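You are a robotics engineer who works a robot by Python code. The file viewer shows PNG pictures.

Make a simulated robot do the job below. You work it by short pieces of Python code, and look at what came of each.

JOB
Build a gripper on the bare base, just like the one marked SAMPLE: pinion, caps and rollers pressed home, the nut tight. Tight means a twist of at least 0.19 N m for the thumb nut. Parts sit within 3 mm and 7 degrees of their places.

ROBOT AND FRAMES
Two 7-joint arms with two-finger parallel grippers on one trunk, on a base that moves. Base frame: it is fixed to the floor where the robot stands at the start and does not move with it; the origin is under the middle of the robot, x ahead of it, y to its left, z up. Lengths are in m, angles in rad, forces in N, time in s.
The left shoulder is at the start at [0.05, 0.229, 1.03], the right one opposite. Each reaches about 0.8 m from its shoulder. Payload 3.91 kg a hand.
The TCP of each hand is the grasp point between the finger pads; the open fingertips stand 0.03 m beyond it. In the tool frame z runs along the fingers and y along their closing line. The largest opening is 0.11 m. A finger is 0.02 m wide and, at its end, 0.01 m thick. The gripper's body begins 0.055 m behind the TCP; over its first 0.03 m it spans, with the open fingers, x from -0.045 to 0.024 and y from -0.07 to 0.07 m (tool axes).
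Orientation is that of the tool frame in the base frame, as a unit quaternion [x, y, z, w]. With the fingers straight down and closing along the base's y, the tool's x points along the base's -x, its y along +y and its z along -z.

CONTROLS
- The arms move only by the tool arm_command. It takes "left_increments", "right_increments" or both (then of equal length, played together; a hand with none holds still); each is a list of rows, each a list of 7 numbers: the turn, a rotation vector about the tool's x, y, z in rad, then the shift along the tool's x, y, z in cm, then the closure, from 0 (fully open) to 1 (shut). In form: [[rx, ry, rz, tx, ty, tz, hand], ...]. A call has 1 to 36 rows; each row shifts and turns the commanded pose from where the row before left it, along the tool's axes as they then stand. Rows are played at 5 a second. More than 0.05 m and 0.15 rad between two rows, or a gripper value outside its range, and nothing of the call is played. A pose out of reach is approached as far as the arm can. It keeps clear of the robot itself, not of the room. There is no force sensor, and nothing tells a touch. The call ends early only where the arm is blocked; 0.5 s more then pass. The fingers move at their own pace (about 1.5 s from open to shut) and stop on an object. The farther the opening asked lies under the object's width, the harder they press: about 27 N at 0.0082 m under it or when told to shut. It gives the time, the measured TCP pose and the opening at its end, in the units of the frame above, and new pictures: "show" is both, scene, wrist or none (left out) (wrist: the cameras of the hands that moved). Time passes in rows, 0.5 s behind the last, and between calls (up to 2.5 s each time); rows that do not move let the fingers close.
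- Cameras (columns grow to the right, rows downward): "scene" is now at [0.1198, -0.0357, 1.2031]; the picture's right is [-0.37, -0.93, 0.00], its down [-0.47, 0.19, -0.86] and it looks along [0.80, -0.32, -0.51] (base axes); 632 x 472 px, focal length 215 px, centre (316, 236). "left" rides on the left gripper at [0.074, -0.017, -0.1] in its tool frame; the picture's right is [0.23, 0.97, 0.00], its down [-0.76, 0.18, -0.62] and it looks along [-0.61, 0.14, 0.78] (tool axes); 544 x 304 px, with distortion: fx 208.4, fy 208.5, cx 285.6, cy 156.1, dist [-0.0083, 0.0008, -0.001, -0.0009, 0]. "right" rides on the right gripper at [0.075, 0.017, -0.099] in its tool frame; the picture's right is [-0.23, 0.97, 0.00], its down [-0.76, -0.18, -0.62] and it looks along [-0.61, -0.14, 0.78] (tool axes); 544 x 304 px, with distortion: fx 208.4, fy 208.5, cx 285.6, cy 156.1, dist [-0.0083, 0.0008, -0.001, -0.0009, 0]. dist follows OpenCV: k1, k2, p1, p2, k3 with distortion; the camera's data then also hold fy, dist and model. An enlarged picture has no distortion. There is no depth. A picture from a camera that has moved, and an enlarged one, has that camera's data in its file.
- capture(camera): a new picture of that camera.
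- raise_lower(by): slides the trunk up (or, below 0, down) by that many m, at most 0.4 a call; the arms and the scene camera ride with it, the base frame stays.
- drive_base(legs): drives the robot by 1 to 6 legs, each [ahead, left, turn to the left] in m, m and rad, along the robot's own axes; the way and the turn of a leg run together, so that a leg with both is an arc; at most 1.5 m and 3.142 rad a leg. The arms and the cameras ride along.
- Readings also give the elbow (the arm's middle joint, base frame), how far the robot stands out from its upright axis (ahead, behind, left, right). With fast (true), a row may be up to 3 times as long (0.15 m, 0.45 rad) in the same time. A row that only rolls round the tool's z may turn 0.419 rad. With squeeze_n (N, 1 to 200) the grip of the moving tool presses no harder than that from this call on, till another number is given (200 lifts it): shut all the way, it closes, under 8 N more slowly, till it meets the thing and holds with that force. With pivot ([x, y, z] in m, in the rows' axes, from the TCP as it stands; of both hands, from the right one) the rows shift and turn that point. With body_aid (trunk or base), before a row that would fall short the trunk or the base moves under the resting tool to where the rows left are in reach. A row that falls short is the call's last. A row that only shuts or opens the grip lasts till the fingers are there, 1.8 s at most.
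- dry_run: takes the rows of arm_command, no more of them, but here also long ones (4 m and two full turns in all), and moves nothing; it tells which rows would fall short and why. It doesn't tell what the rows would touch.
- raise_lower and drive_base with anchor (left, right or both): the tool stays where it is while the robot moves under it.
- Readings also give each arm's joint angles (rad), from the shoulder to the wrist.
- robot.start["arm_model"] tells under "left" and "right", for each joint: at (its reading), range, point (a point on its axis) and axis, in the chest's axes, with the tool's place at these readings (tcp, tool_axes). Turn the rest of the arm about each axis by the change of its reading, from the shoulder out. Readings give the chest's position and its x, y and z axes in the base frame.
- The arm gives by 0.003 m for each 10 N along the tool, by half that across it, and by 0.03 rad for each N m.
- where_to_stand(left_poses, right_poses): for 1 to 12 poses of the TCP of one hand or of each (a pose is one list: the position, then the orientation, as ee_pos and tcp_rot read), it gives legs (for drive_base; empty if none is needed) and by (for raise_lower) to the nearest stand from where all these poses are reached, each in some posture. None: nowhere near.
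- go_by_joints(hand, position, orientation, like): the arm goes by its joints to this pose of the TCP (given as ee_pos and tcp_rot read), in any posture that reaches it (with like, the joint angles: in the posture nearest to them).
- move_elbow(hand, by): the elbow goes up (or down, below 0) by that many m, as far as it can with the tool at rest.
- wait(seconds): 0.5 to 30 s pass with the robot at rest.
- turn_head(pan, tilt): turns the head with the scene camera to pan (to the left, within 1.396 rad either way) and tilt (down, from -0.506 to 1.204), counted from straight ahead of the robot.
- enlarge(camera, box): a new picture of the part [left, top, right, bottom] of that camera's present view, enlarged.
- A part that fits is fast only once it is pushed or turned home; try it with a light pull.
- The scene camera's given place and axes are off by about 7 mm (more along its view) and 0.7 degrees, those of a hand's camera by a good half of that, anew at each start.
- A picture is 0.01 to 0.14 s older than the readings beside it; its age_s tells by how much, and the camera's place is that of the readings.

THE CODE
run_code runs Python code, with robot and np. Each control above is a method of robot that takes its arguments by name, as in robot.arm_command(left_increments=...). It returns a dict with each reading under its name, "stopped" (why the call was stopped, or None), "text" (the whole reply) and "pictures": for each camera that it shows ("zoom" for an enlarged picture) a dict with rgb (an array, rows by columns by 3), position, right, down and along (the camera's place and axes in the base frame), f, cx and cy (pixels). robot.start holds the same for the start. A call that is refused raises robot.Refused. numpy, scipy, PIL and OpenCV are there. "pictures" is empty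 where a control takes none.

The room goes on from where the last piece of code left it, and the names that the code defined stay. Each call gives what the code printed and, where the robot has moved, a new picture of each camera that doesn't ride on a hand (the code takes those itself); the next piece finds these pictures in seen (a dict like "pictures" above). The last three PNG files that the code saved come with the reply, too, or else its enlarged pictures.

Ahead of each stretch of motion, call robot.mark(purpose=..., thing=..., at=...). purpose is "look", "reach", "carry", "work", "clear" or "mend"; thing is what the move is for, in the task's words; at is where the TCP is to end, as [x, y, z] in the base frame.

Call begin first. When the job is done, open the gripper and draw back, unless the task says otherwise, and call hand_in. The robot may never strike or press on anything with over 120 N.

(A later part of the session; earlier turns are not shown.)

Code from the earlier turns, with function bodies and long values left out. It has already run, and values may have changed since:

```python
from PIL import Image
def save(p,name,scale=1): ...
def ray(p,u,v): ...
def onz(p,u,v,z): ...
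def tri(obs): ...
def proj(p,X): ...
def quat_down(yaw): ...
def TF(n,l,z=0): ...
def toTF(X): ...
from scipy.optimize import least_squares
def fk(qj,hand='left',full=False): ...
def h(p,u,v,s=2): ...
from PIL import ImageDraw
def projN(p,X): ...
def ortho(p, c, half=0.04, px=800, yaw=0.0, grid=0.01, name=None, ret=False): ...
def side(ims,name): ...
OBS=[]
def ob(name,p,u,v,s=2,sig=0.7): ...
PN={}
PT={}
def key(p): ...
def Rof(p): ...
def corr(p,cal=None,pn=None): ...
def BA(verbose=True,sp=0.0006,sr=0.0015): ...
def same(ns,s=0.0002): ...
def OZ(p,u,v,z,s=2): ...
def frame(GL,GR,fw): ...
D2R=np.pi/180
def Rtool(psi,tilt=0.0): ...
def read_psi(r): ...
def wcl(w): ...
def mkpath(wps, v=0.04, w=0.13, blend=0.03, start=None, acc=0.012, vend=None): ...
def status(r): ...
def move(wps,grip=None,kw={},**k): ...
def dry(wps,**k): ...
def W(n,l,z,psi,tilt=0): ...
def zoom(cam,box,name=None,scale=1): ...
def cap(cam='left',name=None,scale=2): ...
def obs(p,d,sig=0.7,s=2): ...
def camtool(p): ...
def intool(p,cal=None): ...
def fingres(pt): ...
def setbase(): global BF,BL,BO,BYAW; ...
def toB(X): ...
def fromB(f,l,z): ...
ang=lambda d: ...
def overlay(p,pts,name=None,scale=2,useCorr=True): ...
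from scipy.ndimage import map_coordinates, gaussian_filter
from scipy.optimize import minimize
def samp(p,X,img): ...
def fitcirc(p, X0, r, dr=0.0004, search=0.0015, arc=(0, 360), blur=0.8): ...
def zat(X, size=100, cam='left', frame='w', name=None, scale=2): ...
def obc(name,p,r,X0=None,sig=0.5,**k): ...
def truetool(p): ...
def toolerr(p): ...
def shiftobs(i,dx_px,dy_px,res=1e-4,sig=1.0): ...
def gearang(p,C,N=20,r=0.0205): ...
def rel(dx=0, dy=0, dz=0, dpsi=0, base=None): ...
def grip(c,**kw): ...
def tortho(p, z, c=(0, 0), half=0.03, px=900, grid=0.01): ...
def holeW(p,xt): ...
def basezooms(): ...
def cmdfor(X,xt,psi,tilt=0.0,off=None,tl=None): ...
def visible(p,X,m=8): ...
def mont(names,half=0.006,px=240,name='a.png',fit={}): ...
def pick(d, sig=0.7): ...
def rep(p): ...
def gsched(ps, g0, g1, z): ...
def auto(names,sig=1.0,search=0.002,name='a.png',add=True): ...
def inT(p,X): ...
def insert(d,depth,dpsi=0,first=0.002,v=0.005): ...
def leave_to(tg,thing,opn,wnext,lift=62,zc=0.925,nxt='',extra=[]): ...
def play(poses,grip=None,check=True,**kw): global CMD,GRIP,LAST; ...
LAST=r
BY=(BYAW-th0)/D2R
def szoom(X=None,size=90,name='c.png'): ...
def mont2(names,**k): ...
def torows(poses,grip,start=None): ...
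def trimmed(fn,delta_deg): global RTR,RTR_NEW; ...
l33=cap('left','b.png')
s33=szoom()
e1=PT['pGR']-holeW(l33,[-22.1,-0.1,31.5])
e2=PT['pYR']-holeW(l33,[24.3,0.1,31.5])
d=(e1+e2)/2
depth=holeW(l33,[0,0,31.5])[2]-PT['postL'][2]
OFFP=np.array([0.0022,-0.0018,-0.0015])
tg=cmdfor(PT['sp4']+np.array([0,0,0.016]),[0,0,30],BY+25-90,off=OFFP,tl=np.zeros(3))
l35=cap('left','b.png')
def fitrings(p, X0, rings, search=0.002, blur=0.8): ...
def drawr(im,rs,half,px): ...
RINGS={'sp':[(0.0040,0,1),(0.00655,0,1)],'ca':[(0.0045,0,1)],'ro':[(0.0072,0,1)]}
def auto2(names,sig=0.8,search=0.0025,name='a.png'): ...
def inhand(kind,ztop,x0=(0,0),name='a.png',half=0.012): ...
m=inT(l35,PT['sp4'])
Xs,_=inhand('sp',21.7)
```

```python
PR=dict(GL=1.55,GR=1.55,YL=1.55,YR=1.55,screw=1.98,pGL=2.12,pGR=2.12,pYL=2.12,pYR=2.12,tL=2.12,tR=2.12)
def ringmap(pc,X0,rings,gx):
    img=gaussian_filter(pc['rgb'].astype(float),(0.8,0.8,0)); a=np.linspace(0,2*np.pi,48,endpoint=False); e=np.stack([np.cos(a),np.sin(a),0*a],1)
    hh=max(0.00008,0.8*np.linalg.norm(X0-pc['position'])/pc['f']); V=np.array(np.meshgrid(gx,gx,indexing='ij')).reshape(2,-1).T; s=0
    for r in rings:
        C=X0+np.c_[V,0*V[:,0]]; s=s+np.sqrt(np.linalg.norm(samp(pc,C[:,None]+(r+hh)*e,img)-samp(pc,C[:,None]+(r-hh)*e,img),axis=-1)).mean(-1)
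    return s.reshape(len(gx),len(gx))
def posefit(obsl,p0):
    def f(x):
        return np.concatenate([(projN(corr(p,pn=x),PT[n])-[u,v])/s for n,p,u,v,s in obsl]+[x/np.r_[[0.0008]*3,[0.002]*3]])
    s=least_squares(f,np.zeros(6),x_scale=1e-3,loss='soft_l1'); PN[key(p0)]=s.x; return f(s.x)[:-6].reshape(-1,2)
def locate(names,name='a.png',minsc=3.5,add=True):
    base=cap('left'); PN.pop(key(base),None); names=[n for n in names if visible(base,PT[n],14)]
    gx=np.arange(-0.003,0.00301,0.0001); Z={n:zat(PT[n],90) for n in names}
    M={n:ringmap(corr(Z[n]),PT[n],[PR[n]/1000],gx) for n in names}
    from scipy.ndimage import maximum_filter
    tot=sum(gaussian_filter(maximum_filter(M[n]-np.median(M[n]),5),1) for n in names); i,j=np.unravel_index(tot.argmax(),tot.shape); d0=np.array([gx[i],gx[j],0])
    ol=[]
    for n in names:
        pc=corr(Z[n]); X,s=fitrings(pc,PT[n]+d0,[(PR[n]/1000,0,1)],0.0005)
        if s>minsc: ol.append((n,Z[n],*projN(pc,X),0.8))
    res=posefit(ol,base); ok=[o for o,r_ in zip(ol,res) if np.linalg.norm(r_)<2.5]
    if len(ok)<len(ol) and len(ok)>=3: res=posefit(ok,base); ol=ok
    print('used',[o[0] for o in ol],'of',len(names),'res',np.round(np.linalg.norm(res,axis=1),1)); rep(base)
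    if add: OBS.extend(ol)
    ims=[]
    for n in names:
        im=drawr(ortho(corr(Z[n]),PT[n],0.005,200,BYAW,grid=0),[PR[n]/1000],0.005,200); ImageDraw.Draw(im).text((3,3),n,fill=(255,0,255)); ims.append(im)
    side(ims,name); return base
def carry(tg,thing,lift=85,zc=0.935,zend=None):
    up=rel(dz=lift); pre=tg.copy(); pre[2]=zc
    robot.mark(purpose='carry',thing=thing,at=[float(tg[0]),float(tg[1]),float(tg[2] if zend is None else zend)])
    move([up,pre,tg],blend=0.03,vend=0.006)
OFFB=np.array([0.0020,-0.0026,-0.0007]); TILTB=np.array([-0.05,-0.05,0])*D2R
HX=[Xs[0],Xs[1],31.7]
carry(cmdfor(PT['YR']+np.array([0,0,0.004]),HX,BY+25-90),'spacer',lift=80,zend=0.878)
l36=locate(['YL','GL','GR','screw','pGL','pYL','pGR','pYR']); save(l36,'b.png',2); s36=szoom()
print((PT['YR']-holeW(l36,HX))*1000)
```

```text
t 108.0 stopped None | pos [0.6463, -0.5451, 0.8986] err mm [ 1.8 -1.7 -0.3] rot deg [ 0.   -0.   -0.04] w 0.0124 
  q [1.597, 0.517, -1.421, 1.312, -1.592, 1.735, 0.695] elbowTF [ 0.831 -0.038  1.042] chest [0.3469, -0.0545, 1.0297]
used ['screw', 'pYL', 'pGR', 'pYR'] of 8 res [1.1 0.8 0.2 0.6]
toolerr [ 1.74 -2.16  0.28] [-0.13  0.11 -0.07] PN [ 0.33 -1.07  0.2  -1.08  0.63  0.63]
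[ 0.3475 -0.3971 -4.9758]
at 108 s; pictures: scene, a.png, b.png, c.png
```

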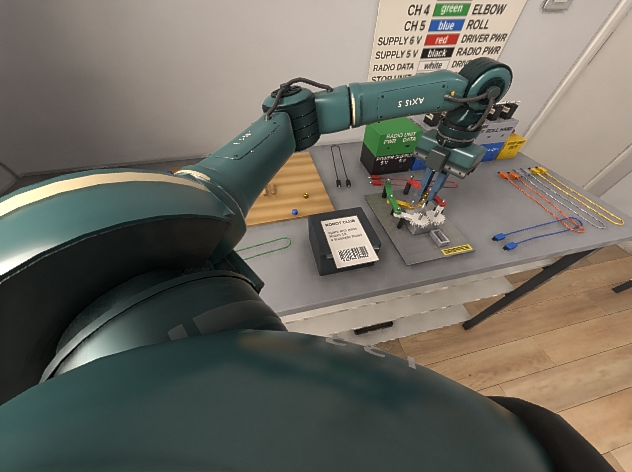

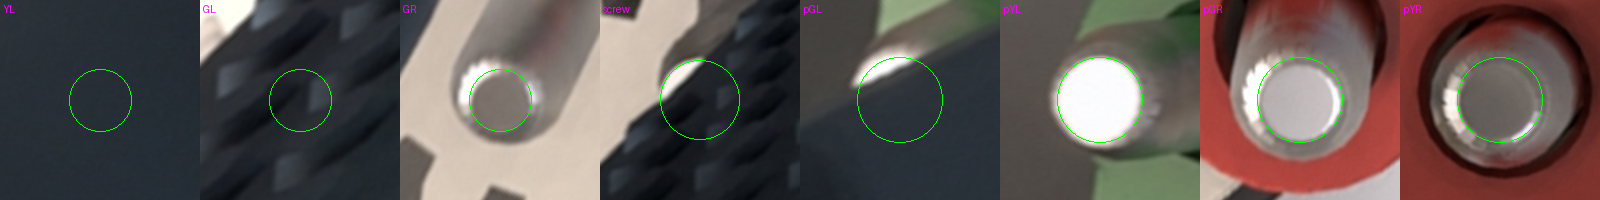

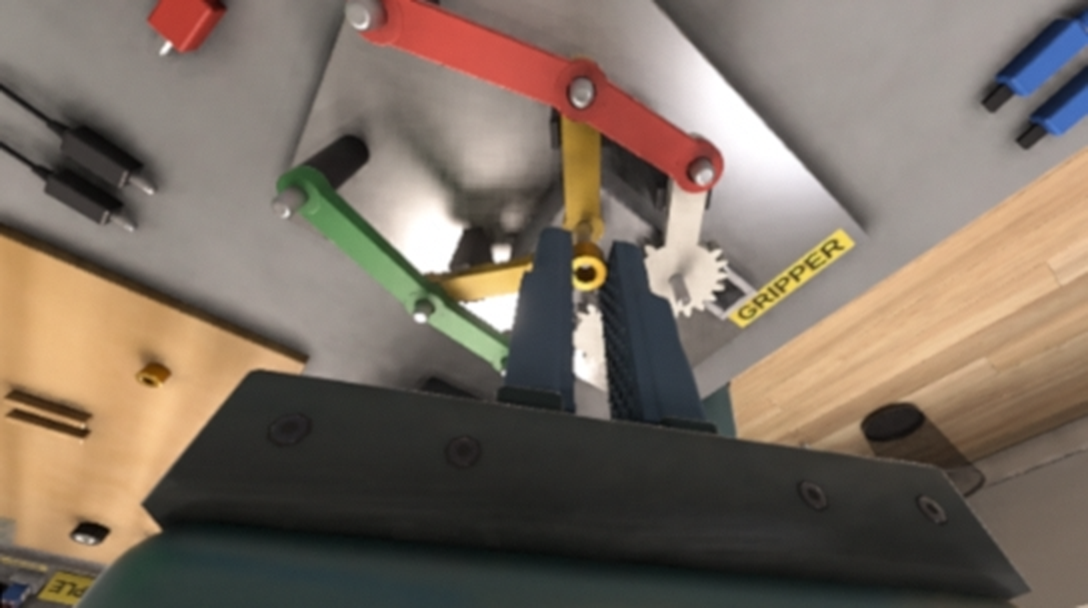

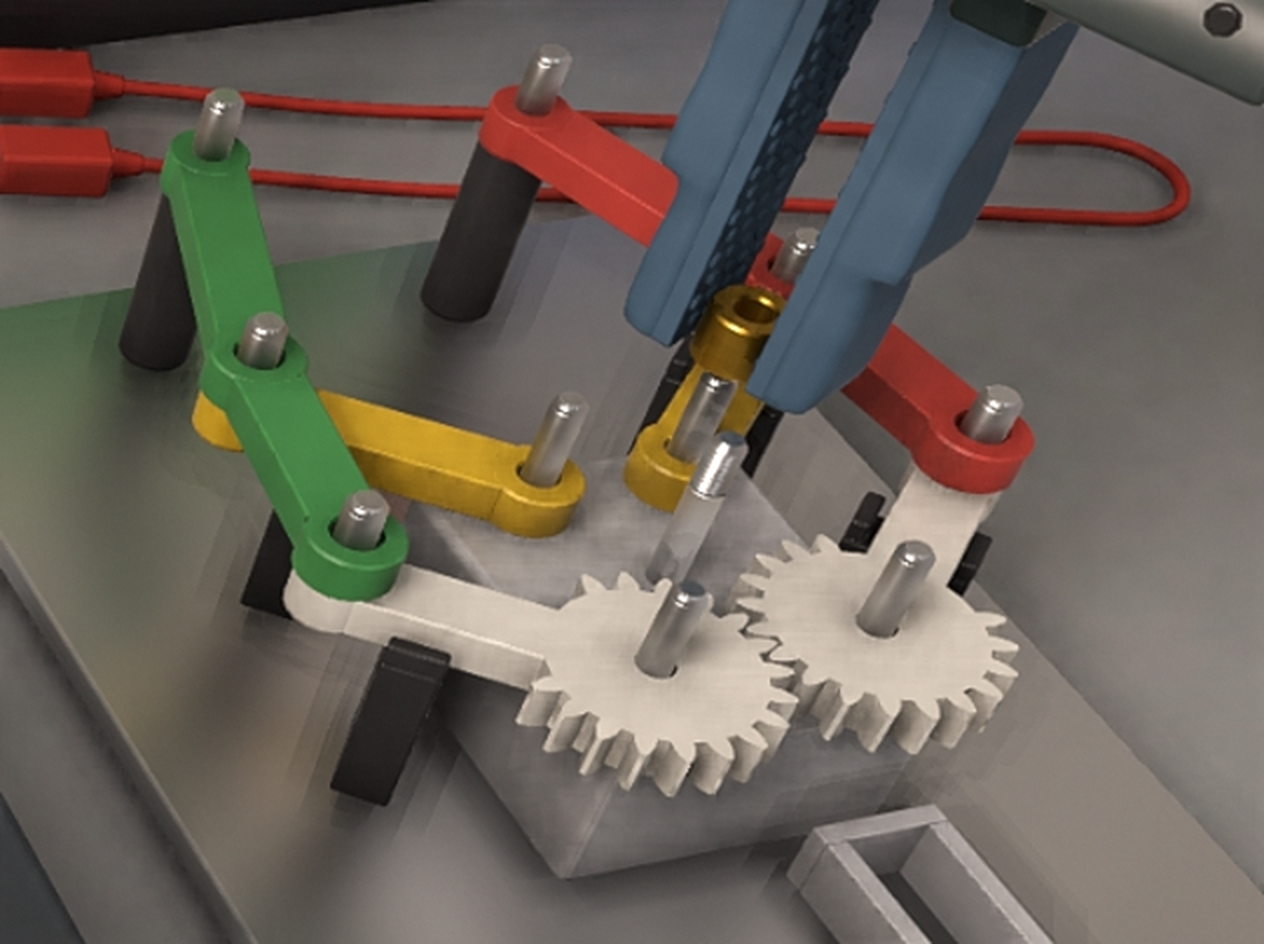

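```python
del OBS[-4]
obs(s36,dict(YL=(571,401),screw=(731,441),GL=(690,589),GR=(916,550),pYL=(268,322),pGL=(368,501),pGR=(1002,395),tL=(226,97),tR=(553,53)))
PT['tL']=fromB(135,33,866); PT['tR']=fromB(135,-33,866)
mont(['tL','tR'],half=0.009,px=300,name='b.png')
ZL=PT['postL'][2]
d=PT['YR']-holeW(l36,HX); insert(d[:2],holeW(l36,HX)[2]-ZL,first=0.003)
g37=zoom('left',[245,95,345,152],'a.png',2); s37=szoom()
```

```text
t 109.9 stopped None | pos [0.6465, -0.5466, 0.8779] err mm [ 1.7 -2.8  0.1] rot deg [ 0.   -0.   -0.04] w 0.0124 
  q [1.562, 0.524, -1.433, 1.321, -1.611, 1.698, 0.695] elbowTF [ 0.833 -0.033  1.031] chest [0.3469, -0.0543, 1.0297]
at 110 s; pictures: scene, b.png, a.png, c.png
```

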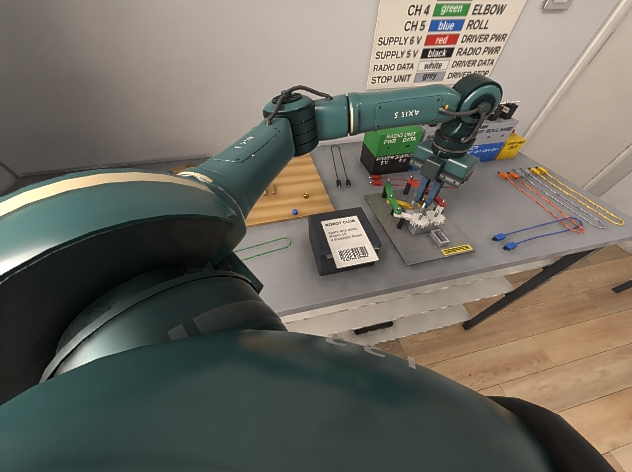

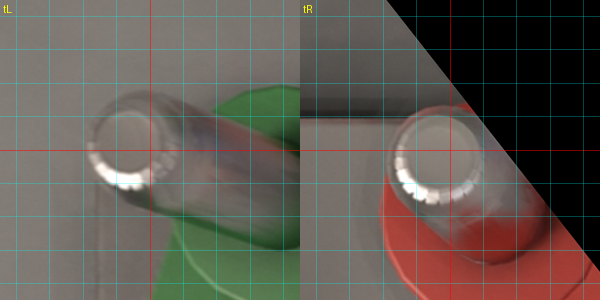

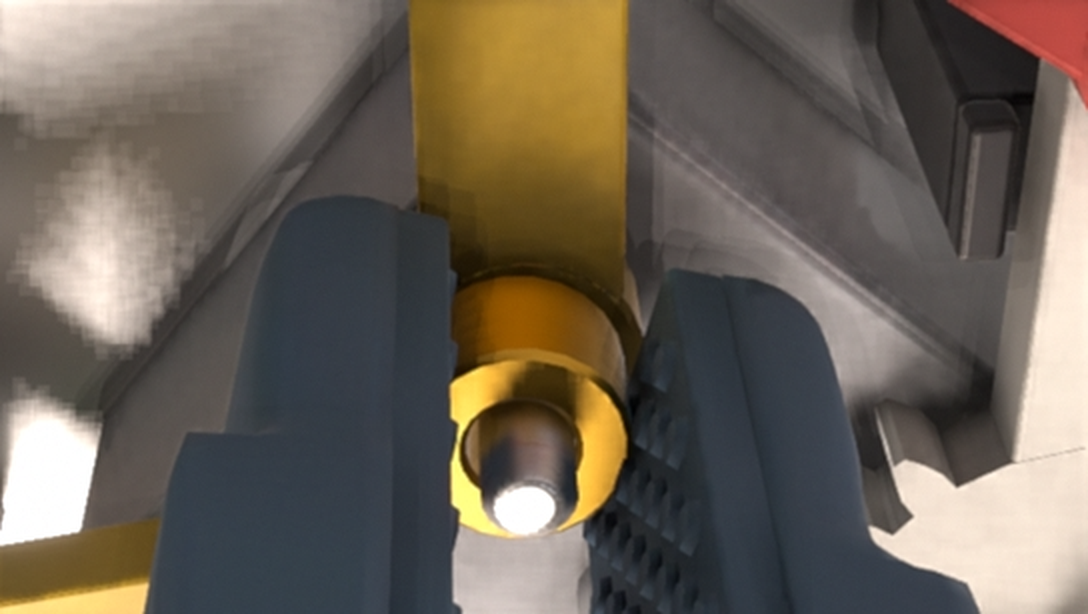

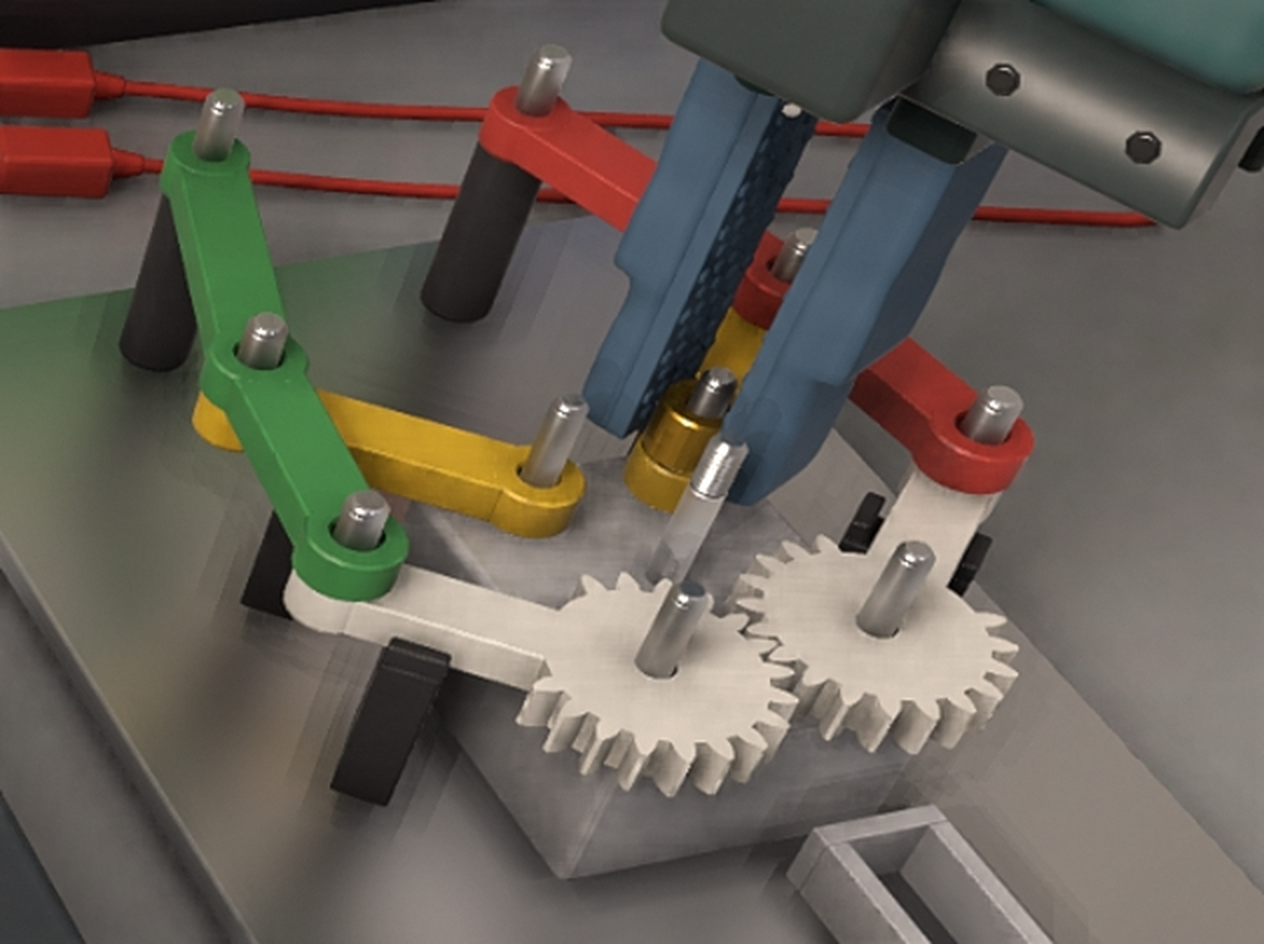

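```python
pick(dict(tL=(128,141),tR=(441,153)),0.7)
def pick_round(n,kind,ztop,sq=12,minscore=10,others=[]):
    k0=len(OBS); base=cap('left','b.png'); PN.pop(key(base),None)
    p=zat(PT[n],90); pc=corr(p); X,s=fitrings(pc,PT[n],RINGS[kind],0.003)
    m=inT(p,X); print(n,'score %.1f'%s,'d',np.round((X-PT[n])*1000,2),'in tool',m)
    drawr(ortho(pc,X,0.012,400,0,grid=0),[r[0] for r in RINGS[kind]],0.012,400).save('a.png')
    if s<minscore: raise RuntimeError('part not found')
    # height: blend the picture's pose with the commanded one
    OBS.append((n,p,*projN(pc,X),0.8)); posefit([OBS[-1]],base); rep(base); m=inT(p,PT[n]); print('in tool',m)
    move([rel(m[0],m[1],-(m[2]-ztop))],v=0.012,acc=0.005,vend=0.004)
    grip(1.0,squeeze_n=sq)
    return inhand(kind,ztop)[0]
OFFP=np.array([0.0018,-0.0018,-0.001])
tg=cmdfor(PT['sp3']+np.array([0,0,0.016]),[0,0,30],BY-25-90,off=OFFP,tl=np.zeros(3))
leave_to(tg,'spacer',0.019,0.025,lift=55,zc=0.925,nxt='second spacer')
Xs=pick_round('sp3','sp',21.7)
```

```text
t 110.5 stopped None | pos [0.6468, -0.5466, 0.8766] err mm [ 2.  -2.8 -1.2] rot deg [ 0.   -0.   -0.04] w 0.0182 
  q [1.56, 0.524, -1.433, 1.323, -1.613, 1.696, 0.695] elbowTF [ 0.834 -0.035  1.027] chest [0.3469, -0.0544, 1.0296]
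14 rows: every row is in reach
t 113.7 stopped None | pos [0.8512, -0.3373, 0.8642] err mm [ 2.  -2.6 -1.3] rot deg [-0.05  0.1   0.14] w 0.0243 
  q [1.452, 1.401, -1.372, 1.857, -1.566, 1.655, -0.518] elbowTF [0.863 0.226 1.028] chest [0.3483, -0.0548, 1.034]
sp3 score 8.9 d [-0.07 -0.54  0.  ] in tool [ 0.9854  0.2457 45.5671]
Traceback (most recent call last):
  File "code82", line 16, in <module>
    Xs=pick_round('sp3','sp',21.7)
  File "code82", line 7, in pick_round
    if s<minscore: raise RuntimeError('part not found')
                   ^^^^^^^^^^^^^^^^^^^^^^^^^^^^^^^^^^^^
RuntimeError: part not found
at 114 s; pictures: scene, b.png, a.png
```

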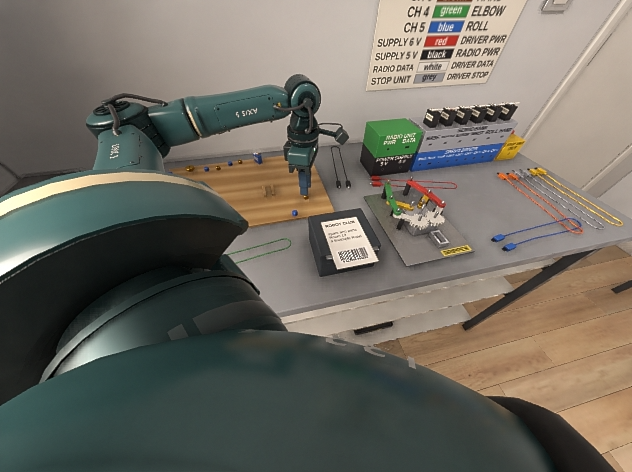

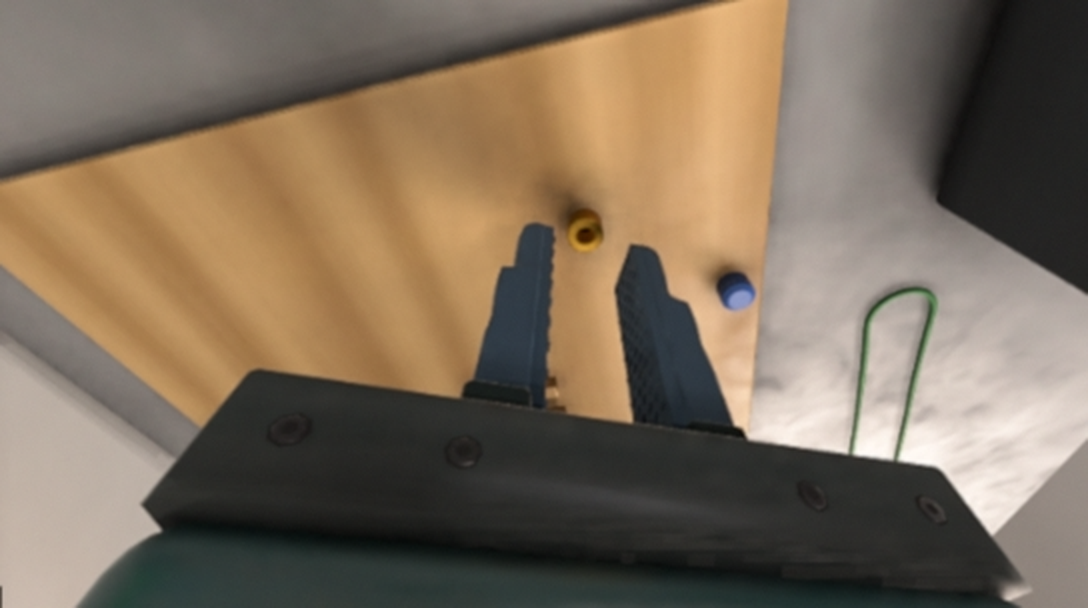

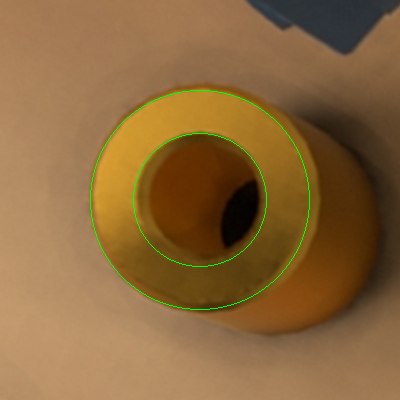

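```python
Xs=pick_round('sp3','sp',21.7,minscore=7)
if not(0.011<LAST['left_gripper_width']<0.0145): raise RuntimeError('width')
HX=[Xs[0],Xs[1],31.7]
carry(cmdfor(PT['YL']+np.array([0,0,0.004]),HX,BY-25-90),'second spacer',lift=80,zend=0.878)
l38=locate(['YR','GL','GR','screw','pGL','pYL','pGR','pYR'],name='b.png'); s38=szoom()
print((PT['YL']-holeW(l38,HX))*1000)
```

```text
sp3 score 8.6 d [-0.07 -0.52  0.  ] in tool [ 0.9677  0.2588 45.5671]
toolerr [ 2.73 -1.34 -1.24] [-0.01  0.18  0.07] PN [ 0.02  0.36  0.17  0.37 -0.06  0.06]
in tool [ 0.8637  0.2934 45.7619]
t 114.7 stopped None | pos [0.8494, -0.3379, 0.8388] err mm [ 1.  -2.7 -2.6] rot deg [-0.05  0.1   0.14] w 0.0243 
  q [1.403, 1.401, -1.395, 1.859, -1.593, 1.588, -0.517] elbowTF [0.864 0.225 1.022] chest [0.3482, -0.0548, 1.034]
t 115.9 stopped None | pos [0.8494, -0.338, 0.8388] err mm [ 1.  -2.8 -2.6] rot deg [-0.05  0.1   0.14] w 0.0132 
  q [1.403, 1.401, -1.395, 1.859, -1.593, 1.588, -0.517] elbowTF [0.864 0.225 1.022] chest [0.3482, -0.0547, 1.034]
in hand [-0.71  0.05 21.7 ] score 7.7
t 119.1 stopped None | pos [0.655, -0.5204, 0.8977] err mm [ 3.2 -3.7 -1.3] rot deg [-0.05  0.1   0.14] w 0.0131 
  q [1.6, 0.611, -1.424, 1.456, -1.566, 1.735, -0.124] elbowTF [ 0.847 -0.011  1.038] chest [0.3466, -0.0548, 1.0294]
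used ['YR', 'GL', 'pYR'] of 7 res [0.8 0.8 0.1]
toolerr [ 2.04 -2.42 -0.04] [ 0.05  0.23 -0.09] PN [-0.85 -0.53  0.05 -0.05  0.8  -2.73]
[ 0.1188 -0.2333 -4.6556]
at 119 s; pictures: scene, a.png, b.png, c.png
```

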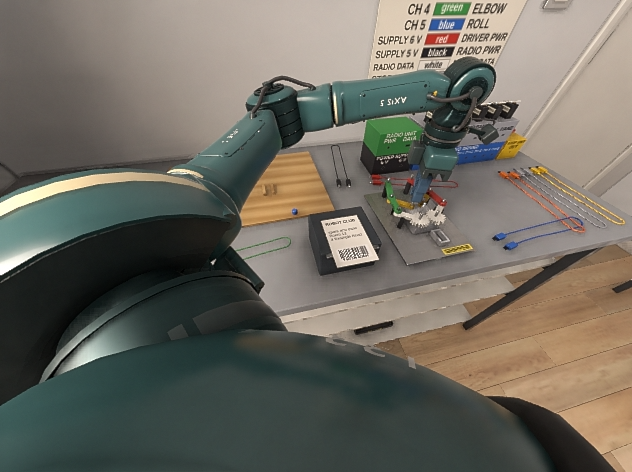

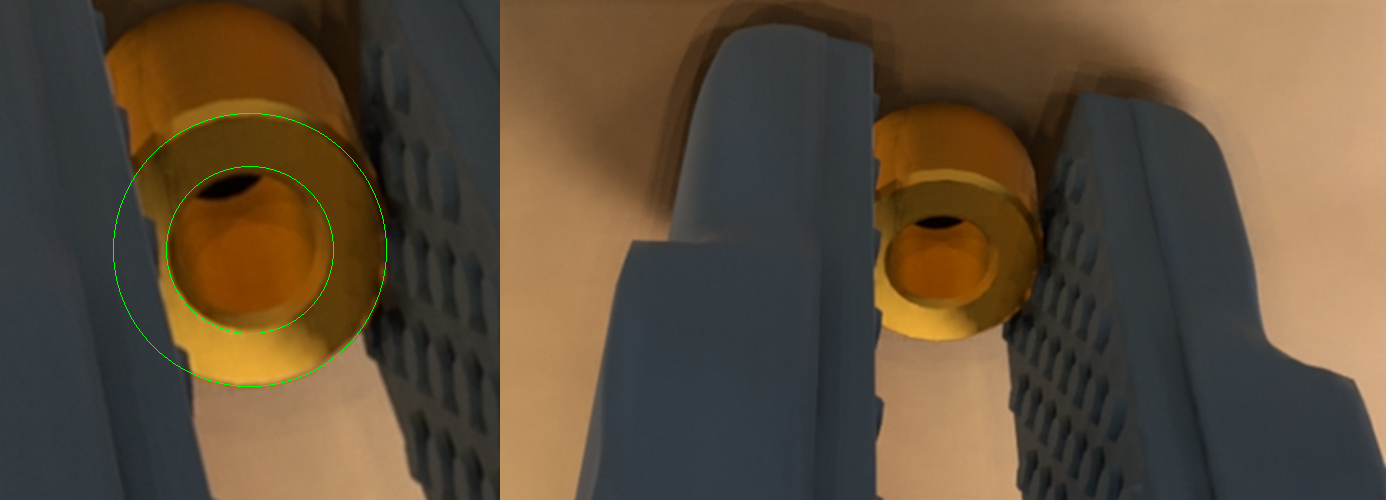

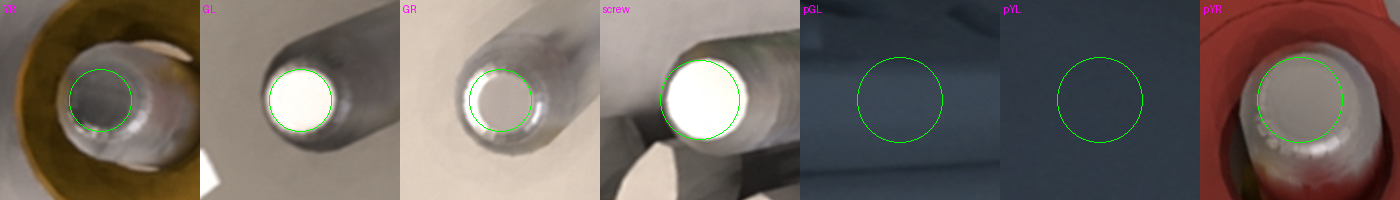

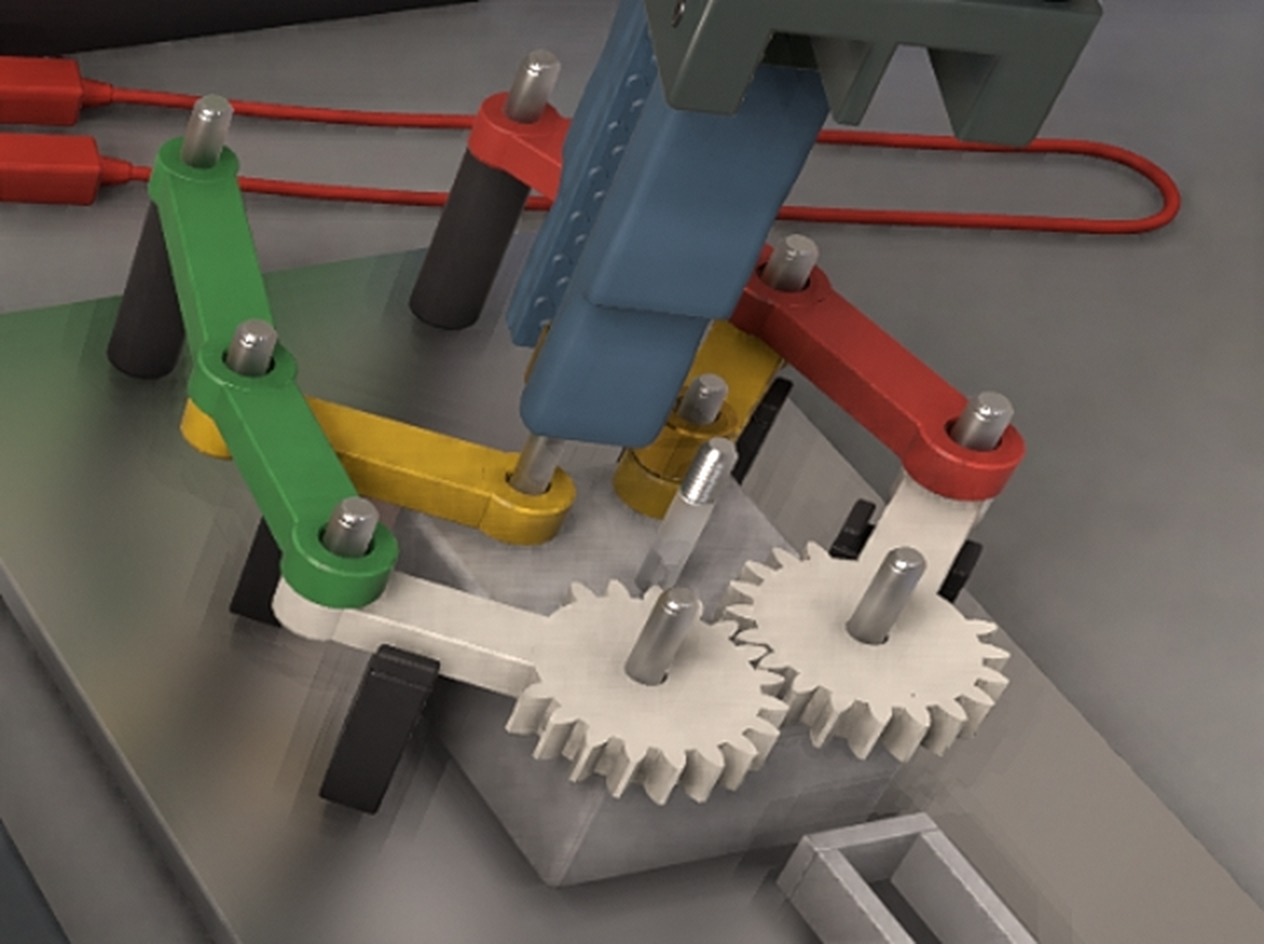

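```python
def seat(target,l,HX,zseat,thresh=0.002):
    d=target-holeW(l,HX)
    if np.linalg.norm(d[:2])>thresh: raise RuntimeError('offset %s'%d)
    insert(d[:2],holeW(l,HX)[2]-zseat,first=min(0.003,max(0.0003,-d[2]-0.0015)))
seat(PT['YL'],l38,HX,ZL)
g39=zoom('left',[245,95,345,152],'a.png',2); s39=szoom()
```

```text
t 121.0 stopped None | pos [0.654, -0.5201, 0.8781] err mm [ 2.1 -3.2  0. ] rot deg [-0.05  0.1   0.14] w 0.0131 
  q [1.566, 0.614, -1.436, 1.464, -1.59, 1.698, -0.124] elbowTF [ 0.844 -0.01   1.029] chest [0.3466, -0.0546, 1.0295]
at 121 s; pictures: scene, a.png, c.png
```

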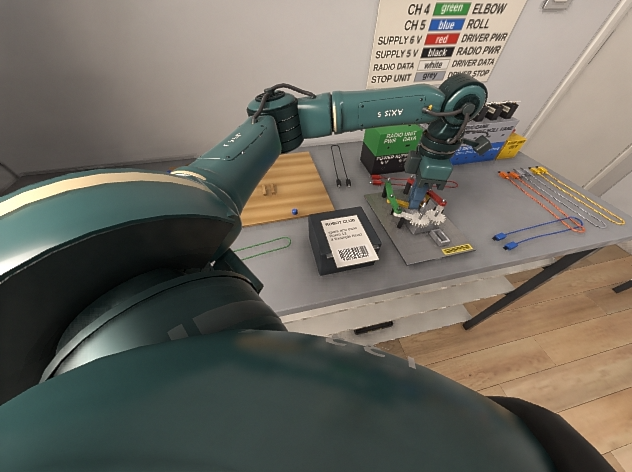

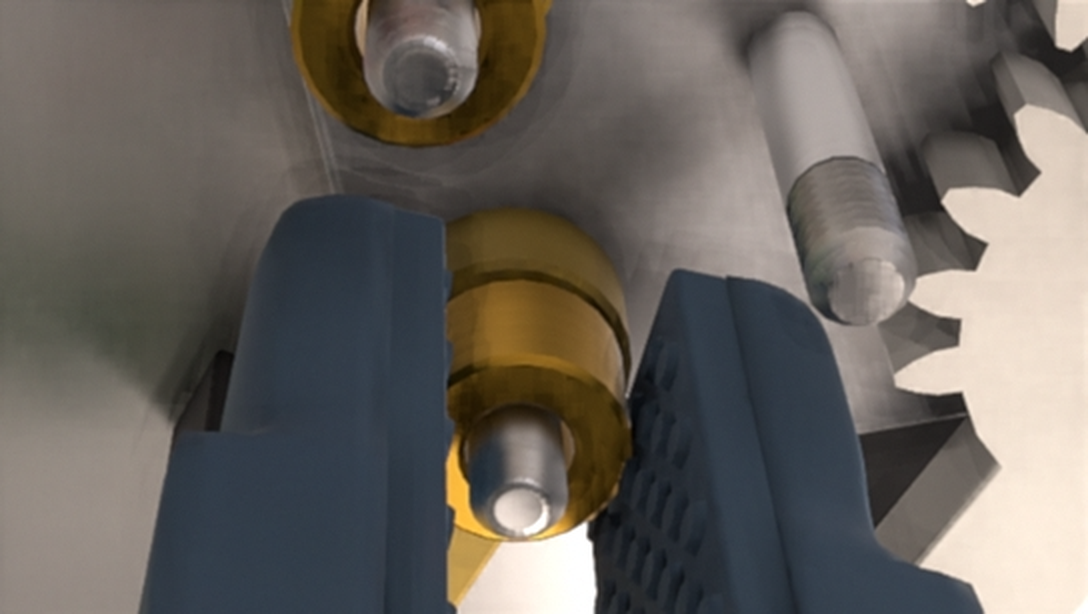

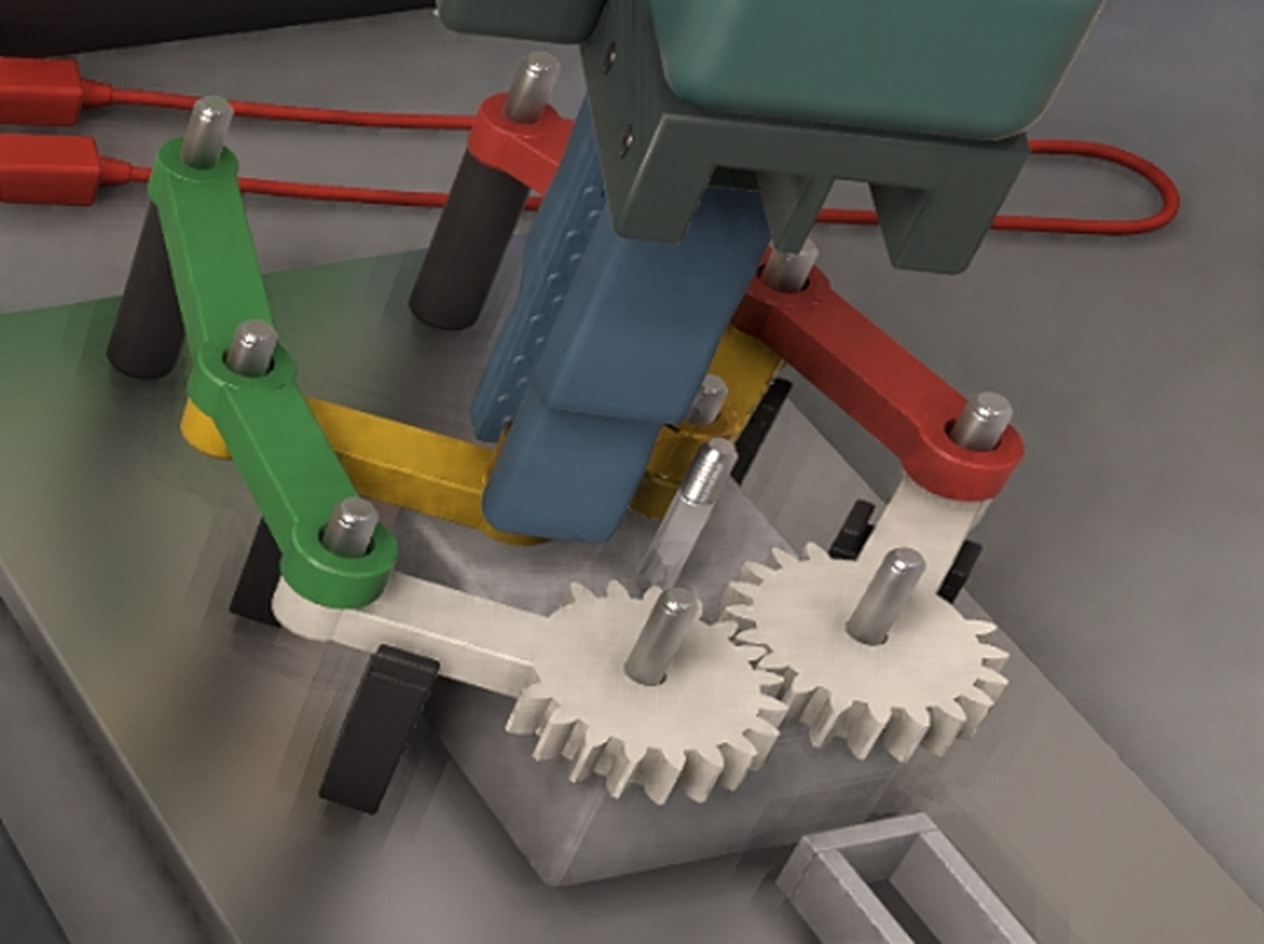

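```python
sd=BA(False); setbase(); ZL=PT['postL'][2]
for n in ('sp1','sp2','cap1','cap2','cap3','nut','servoshaft','tL','tR'): print(n,toTF(PT[n]))
print(toB(PT['tL']),toB(PT['tR']),ZL)
OFFP=np.array([0.0022,-0.0015,-0.0016])
tg=cmdfor(PT['sp1']+np.array([0,0,0.018]),[0,0,30],-176,off=OFFP,tl=np.zeros(3))
leave_to(tg,'second spacer',0.019,0.023,lift=55,zc=0.915,nxt='third spacer')
l40=cap('left','b.png'); s40=zoom('scene',[150,40,310,200],'c.png',2)
auto2(['sp1','sp2','cap2','cap3'])
```

```text
sp1 [1.1162 0.1802 0.8186]
sp2 [1.14   0.1118 0.8185]
cap1 [1.1079 0.3197 0.8199]
cap2 [1.1163 0.2152 0.8197]
cap3 [1.1341 0.1434 0.8196]
nut [1.119  0.2633 0.8262]
servoshaft [1.1257 0.0489 0.8442]
tL [ 0.8683 -0.2784  0.8665]
tR [ 0.8688 -0.3448  0.8663]
[135.2608  33.7757 866.5409] [134.5502 -32.5922 866.3226] 0.8464072955760192
t 121.8 stopped None | pos [0.653, -0.5196, 0.8763] err mm [ 1.1 -2.7 -1.8] rot deg [-0.05  0.1   0.14] w 0.0213 
  q [1.564, 0.614, -1.438, 1.466, -1.592, 1.696, -0.124] elbowTF [ 0.845 -0.012  1.027] chest [0.3466, -0.0548, 1.0294]
21 rows: every row is in reach
t 126.4 stopped None | pos [1.1189, -0.1623, 0.8661] err mm [ 2.  -2.7 -2.1] rot deg [0.25 0.2  0.03] w 0.0232 
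  q [1.393, 1.611, -1.319, 1.026, -1.604, 1.641, -2.639] elbowTF [0.839 0.287 1.036] chest [0.3469, -0.0538, 1.0323]
sp1 score 7.1 d [ 0.12 -0.66  0.  ]
sp2 score 8.7 d [ 0.21 -0.93  0.  ]
cap2 score 2.8 d [0.59 1.01 0.  ]
cap3 score 2.1 d [ 1.42 -1.46  0.  ]
at 126 s; pictures: scene, b.png, c.png, a.png
```

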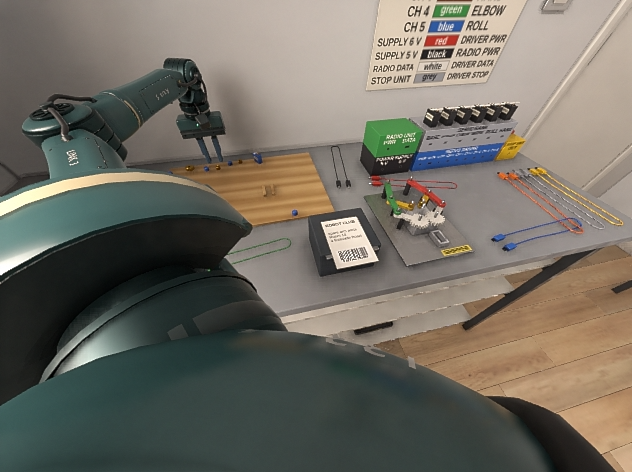

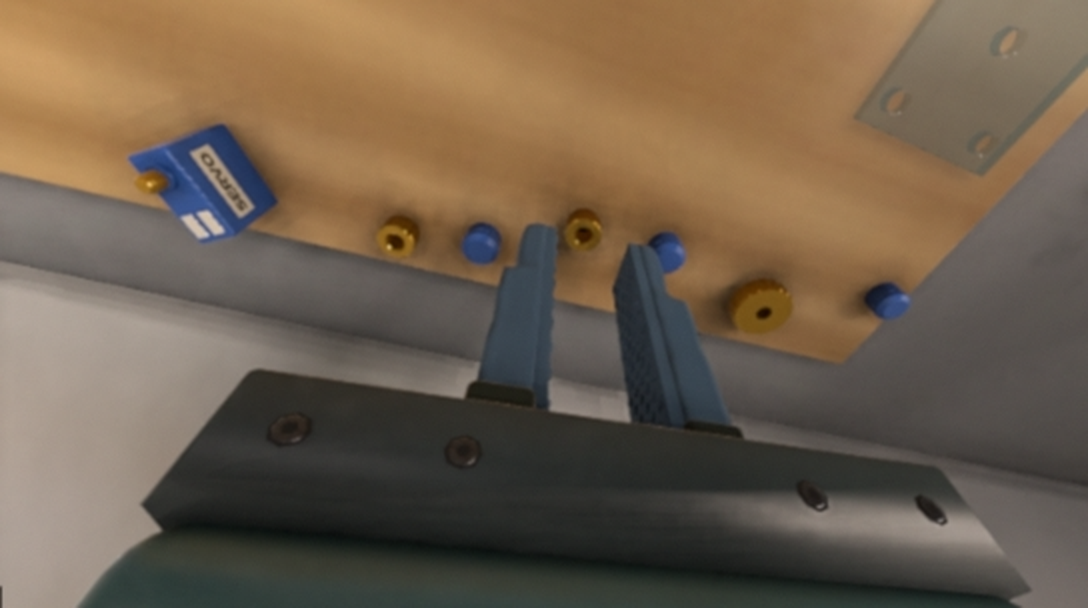

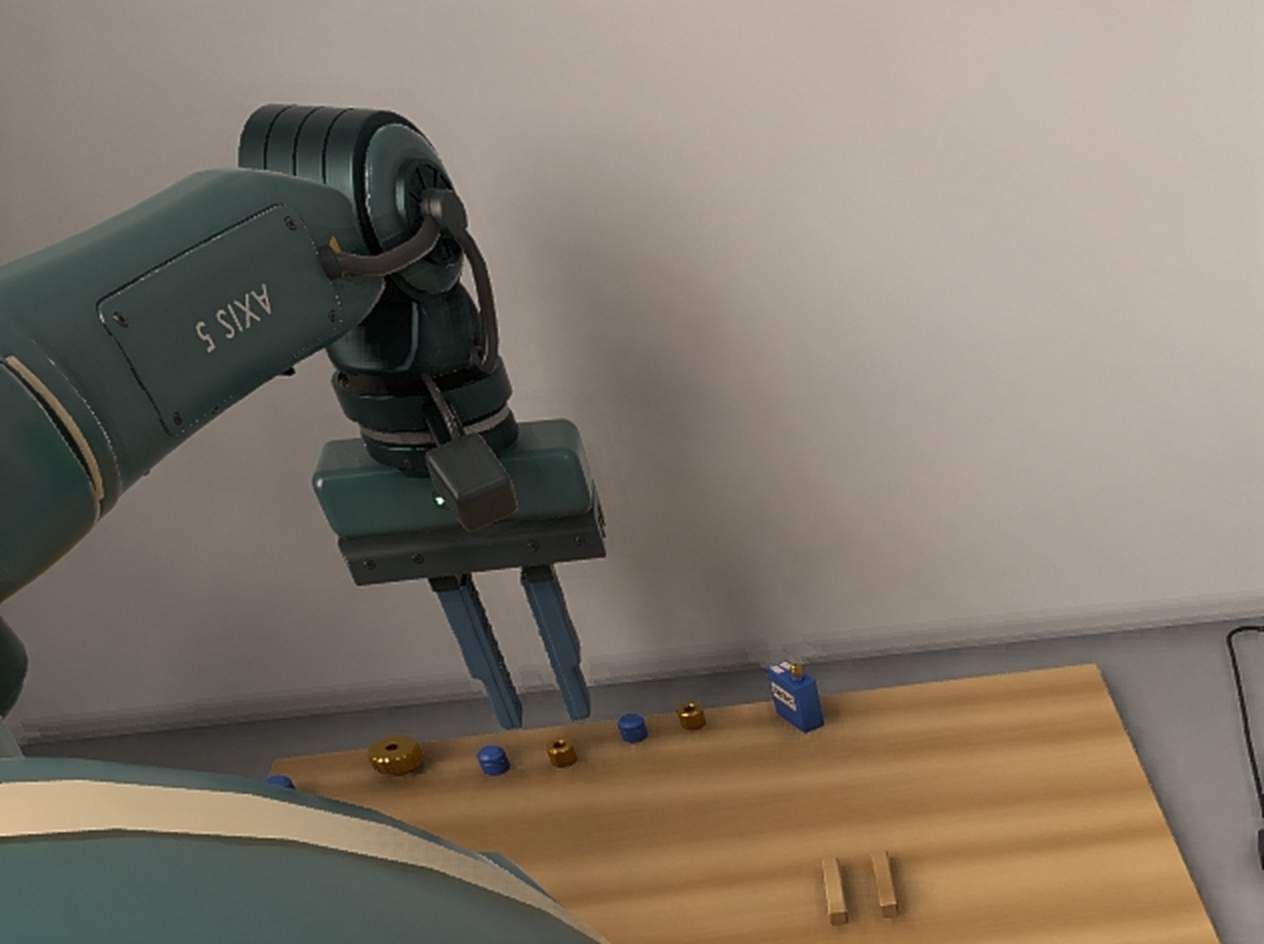

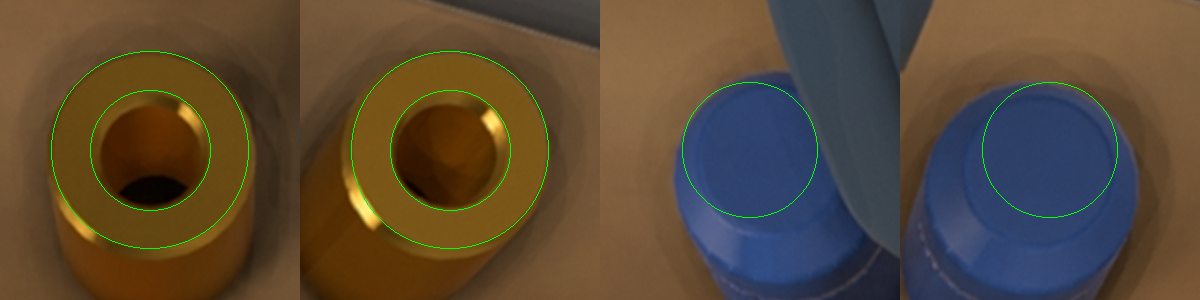

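```python
del OBS[-2:]
nt40=zoom('left',[340,125,430,176]); cv40=zoom('left',[420,0,544,95]); sv40=zoom('left',[55,55,145,130]); cp40=zat(PT['cap1'],90)
side([Image.fromarray(nt40['rgb']),Image.fromarray(cv40['rgb']),Image.fromarray(sv40['rgb'])],'d.png')
Xs=pick_round('sp1','sp',21.7,minscore=6)
if not(0.011<LAST['left_gripper_width']<0.0145): raise RuntimeError('width')
HX=[Xs[0],Xs[1],31.7]
OFFB=np.array([0.0020,-0.0025,-0.0003]); TILTB=np.array([0,0.1,0])*D2R
carry(cmdfor(PT['GL']+np.array([0,0,0.004]),HX,-176),'third spacer',lift=75,zc=0.93,zend=0.878)
l41=locate(['YR','YL','GR','screw','pGL','pYL','pGR','pYR','tL','tR'],name='b.png'); s41=szoom()
print((PT['GL']-holeW(l41,HX))*1000)
```

```text
sp1 score 7.4 d [ 0.11 -0.66  0.  ] in tool [-0.2657 -0.1583 47.6335]
toolerr [ 2.1  -1.52 -2.  ] [0.28 0.12 0.06] PN [-0.08  0.57 -0.03  0.44  0.09  0.22]
in tool [-0.2463 -0.1563 47.6016]
t 127.7 stopped None | pos [1.119, -0.1624, 0.8383] err mm [ 1.9 -2.6 -4. ] rot deg [0.37 0.19 0.03] w 0.0232 
  q [1.339, 1.611, -1.368, 1.028, -1.548, 1.555, -2.637] elbowTF [0.837 0.285 1.035] chest [0.3469, -0.0539, 1.0323]
t 129.1 stopped None | pos [1.1189, -0.1623, 0.8382] err mm [ 1.8 -2.5 -4.1] rot deg [0.25 0.2  0.03] w 0.0125 
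  q [1.337, 1.613, -1.368, 1.031, -1.548, 1.553, -2.635] elbowTF [0.837 0.285 1.035] chest [0.347, -0.0539, 1.0323]
in hand [-0.65  0.15 21.7 ] score 7.4
t 133.9 stopped None | pos [0.6103, -0.4982, 0.8973] err mm [ 0.9 -0.9 -1.4] rot deg [-0.14 -0.21  0.15] w 0.0124 
  q [1.599, 0.586, -1.435, 1.585, -1.548, 1.723, -1.052] elbowTF [ 0.841 -0.017  1.041] chest [0.3469, -0.0539, 1.0321]
used ['screw', 'pYL', 'pGR', 'pYR'] of 10 res [1.9 1.  0.5 2.4]
toolerr [ 0.62 -0.99  0.57] [ 0.27 -0.1   0.12] PN [-1.8   0.35  1.44  1.78  1.71 -0.14]
[ 1.2692 -1.6631 -4.8714]
at 134 s; pictures: scene, a.png, b.png, c.png
```

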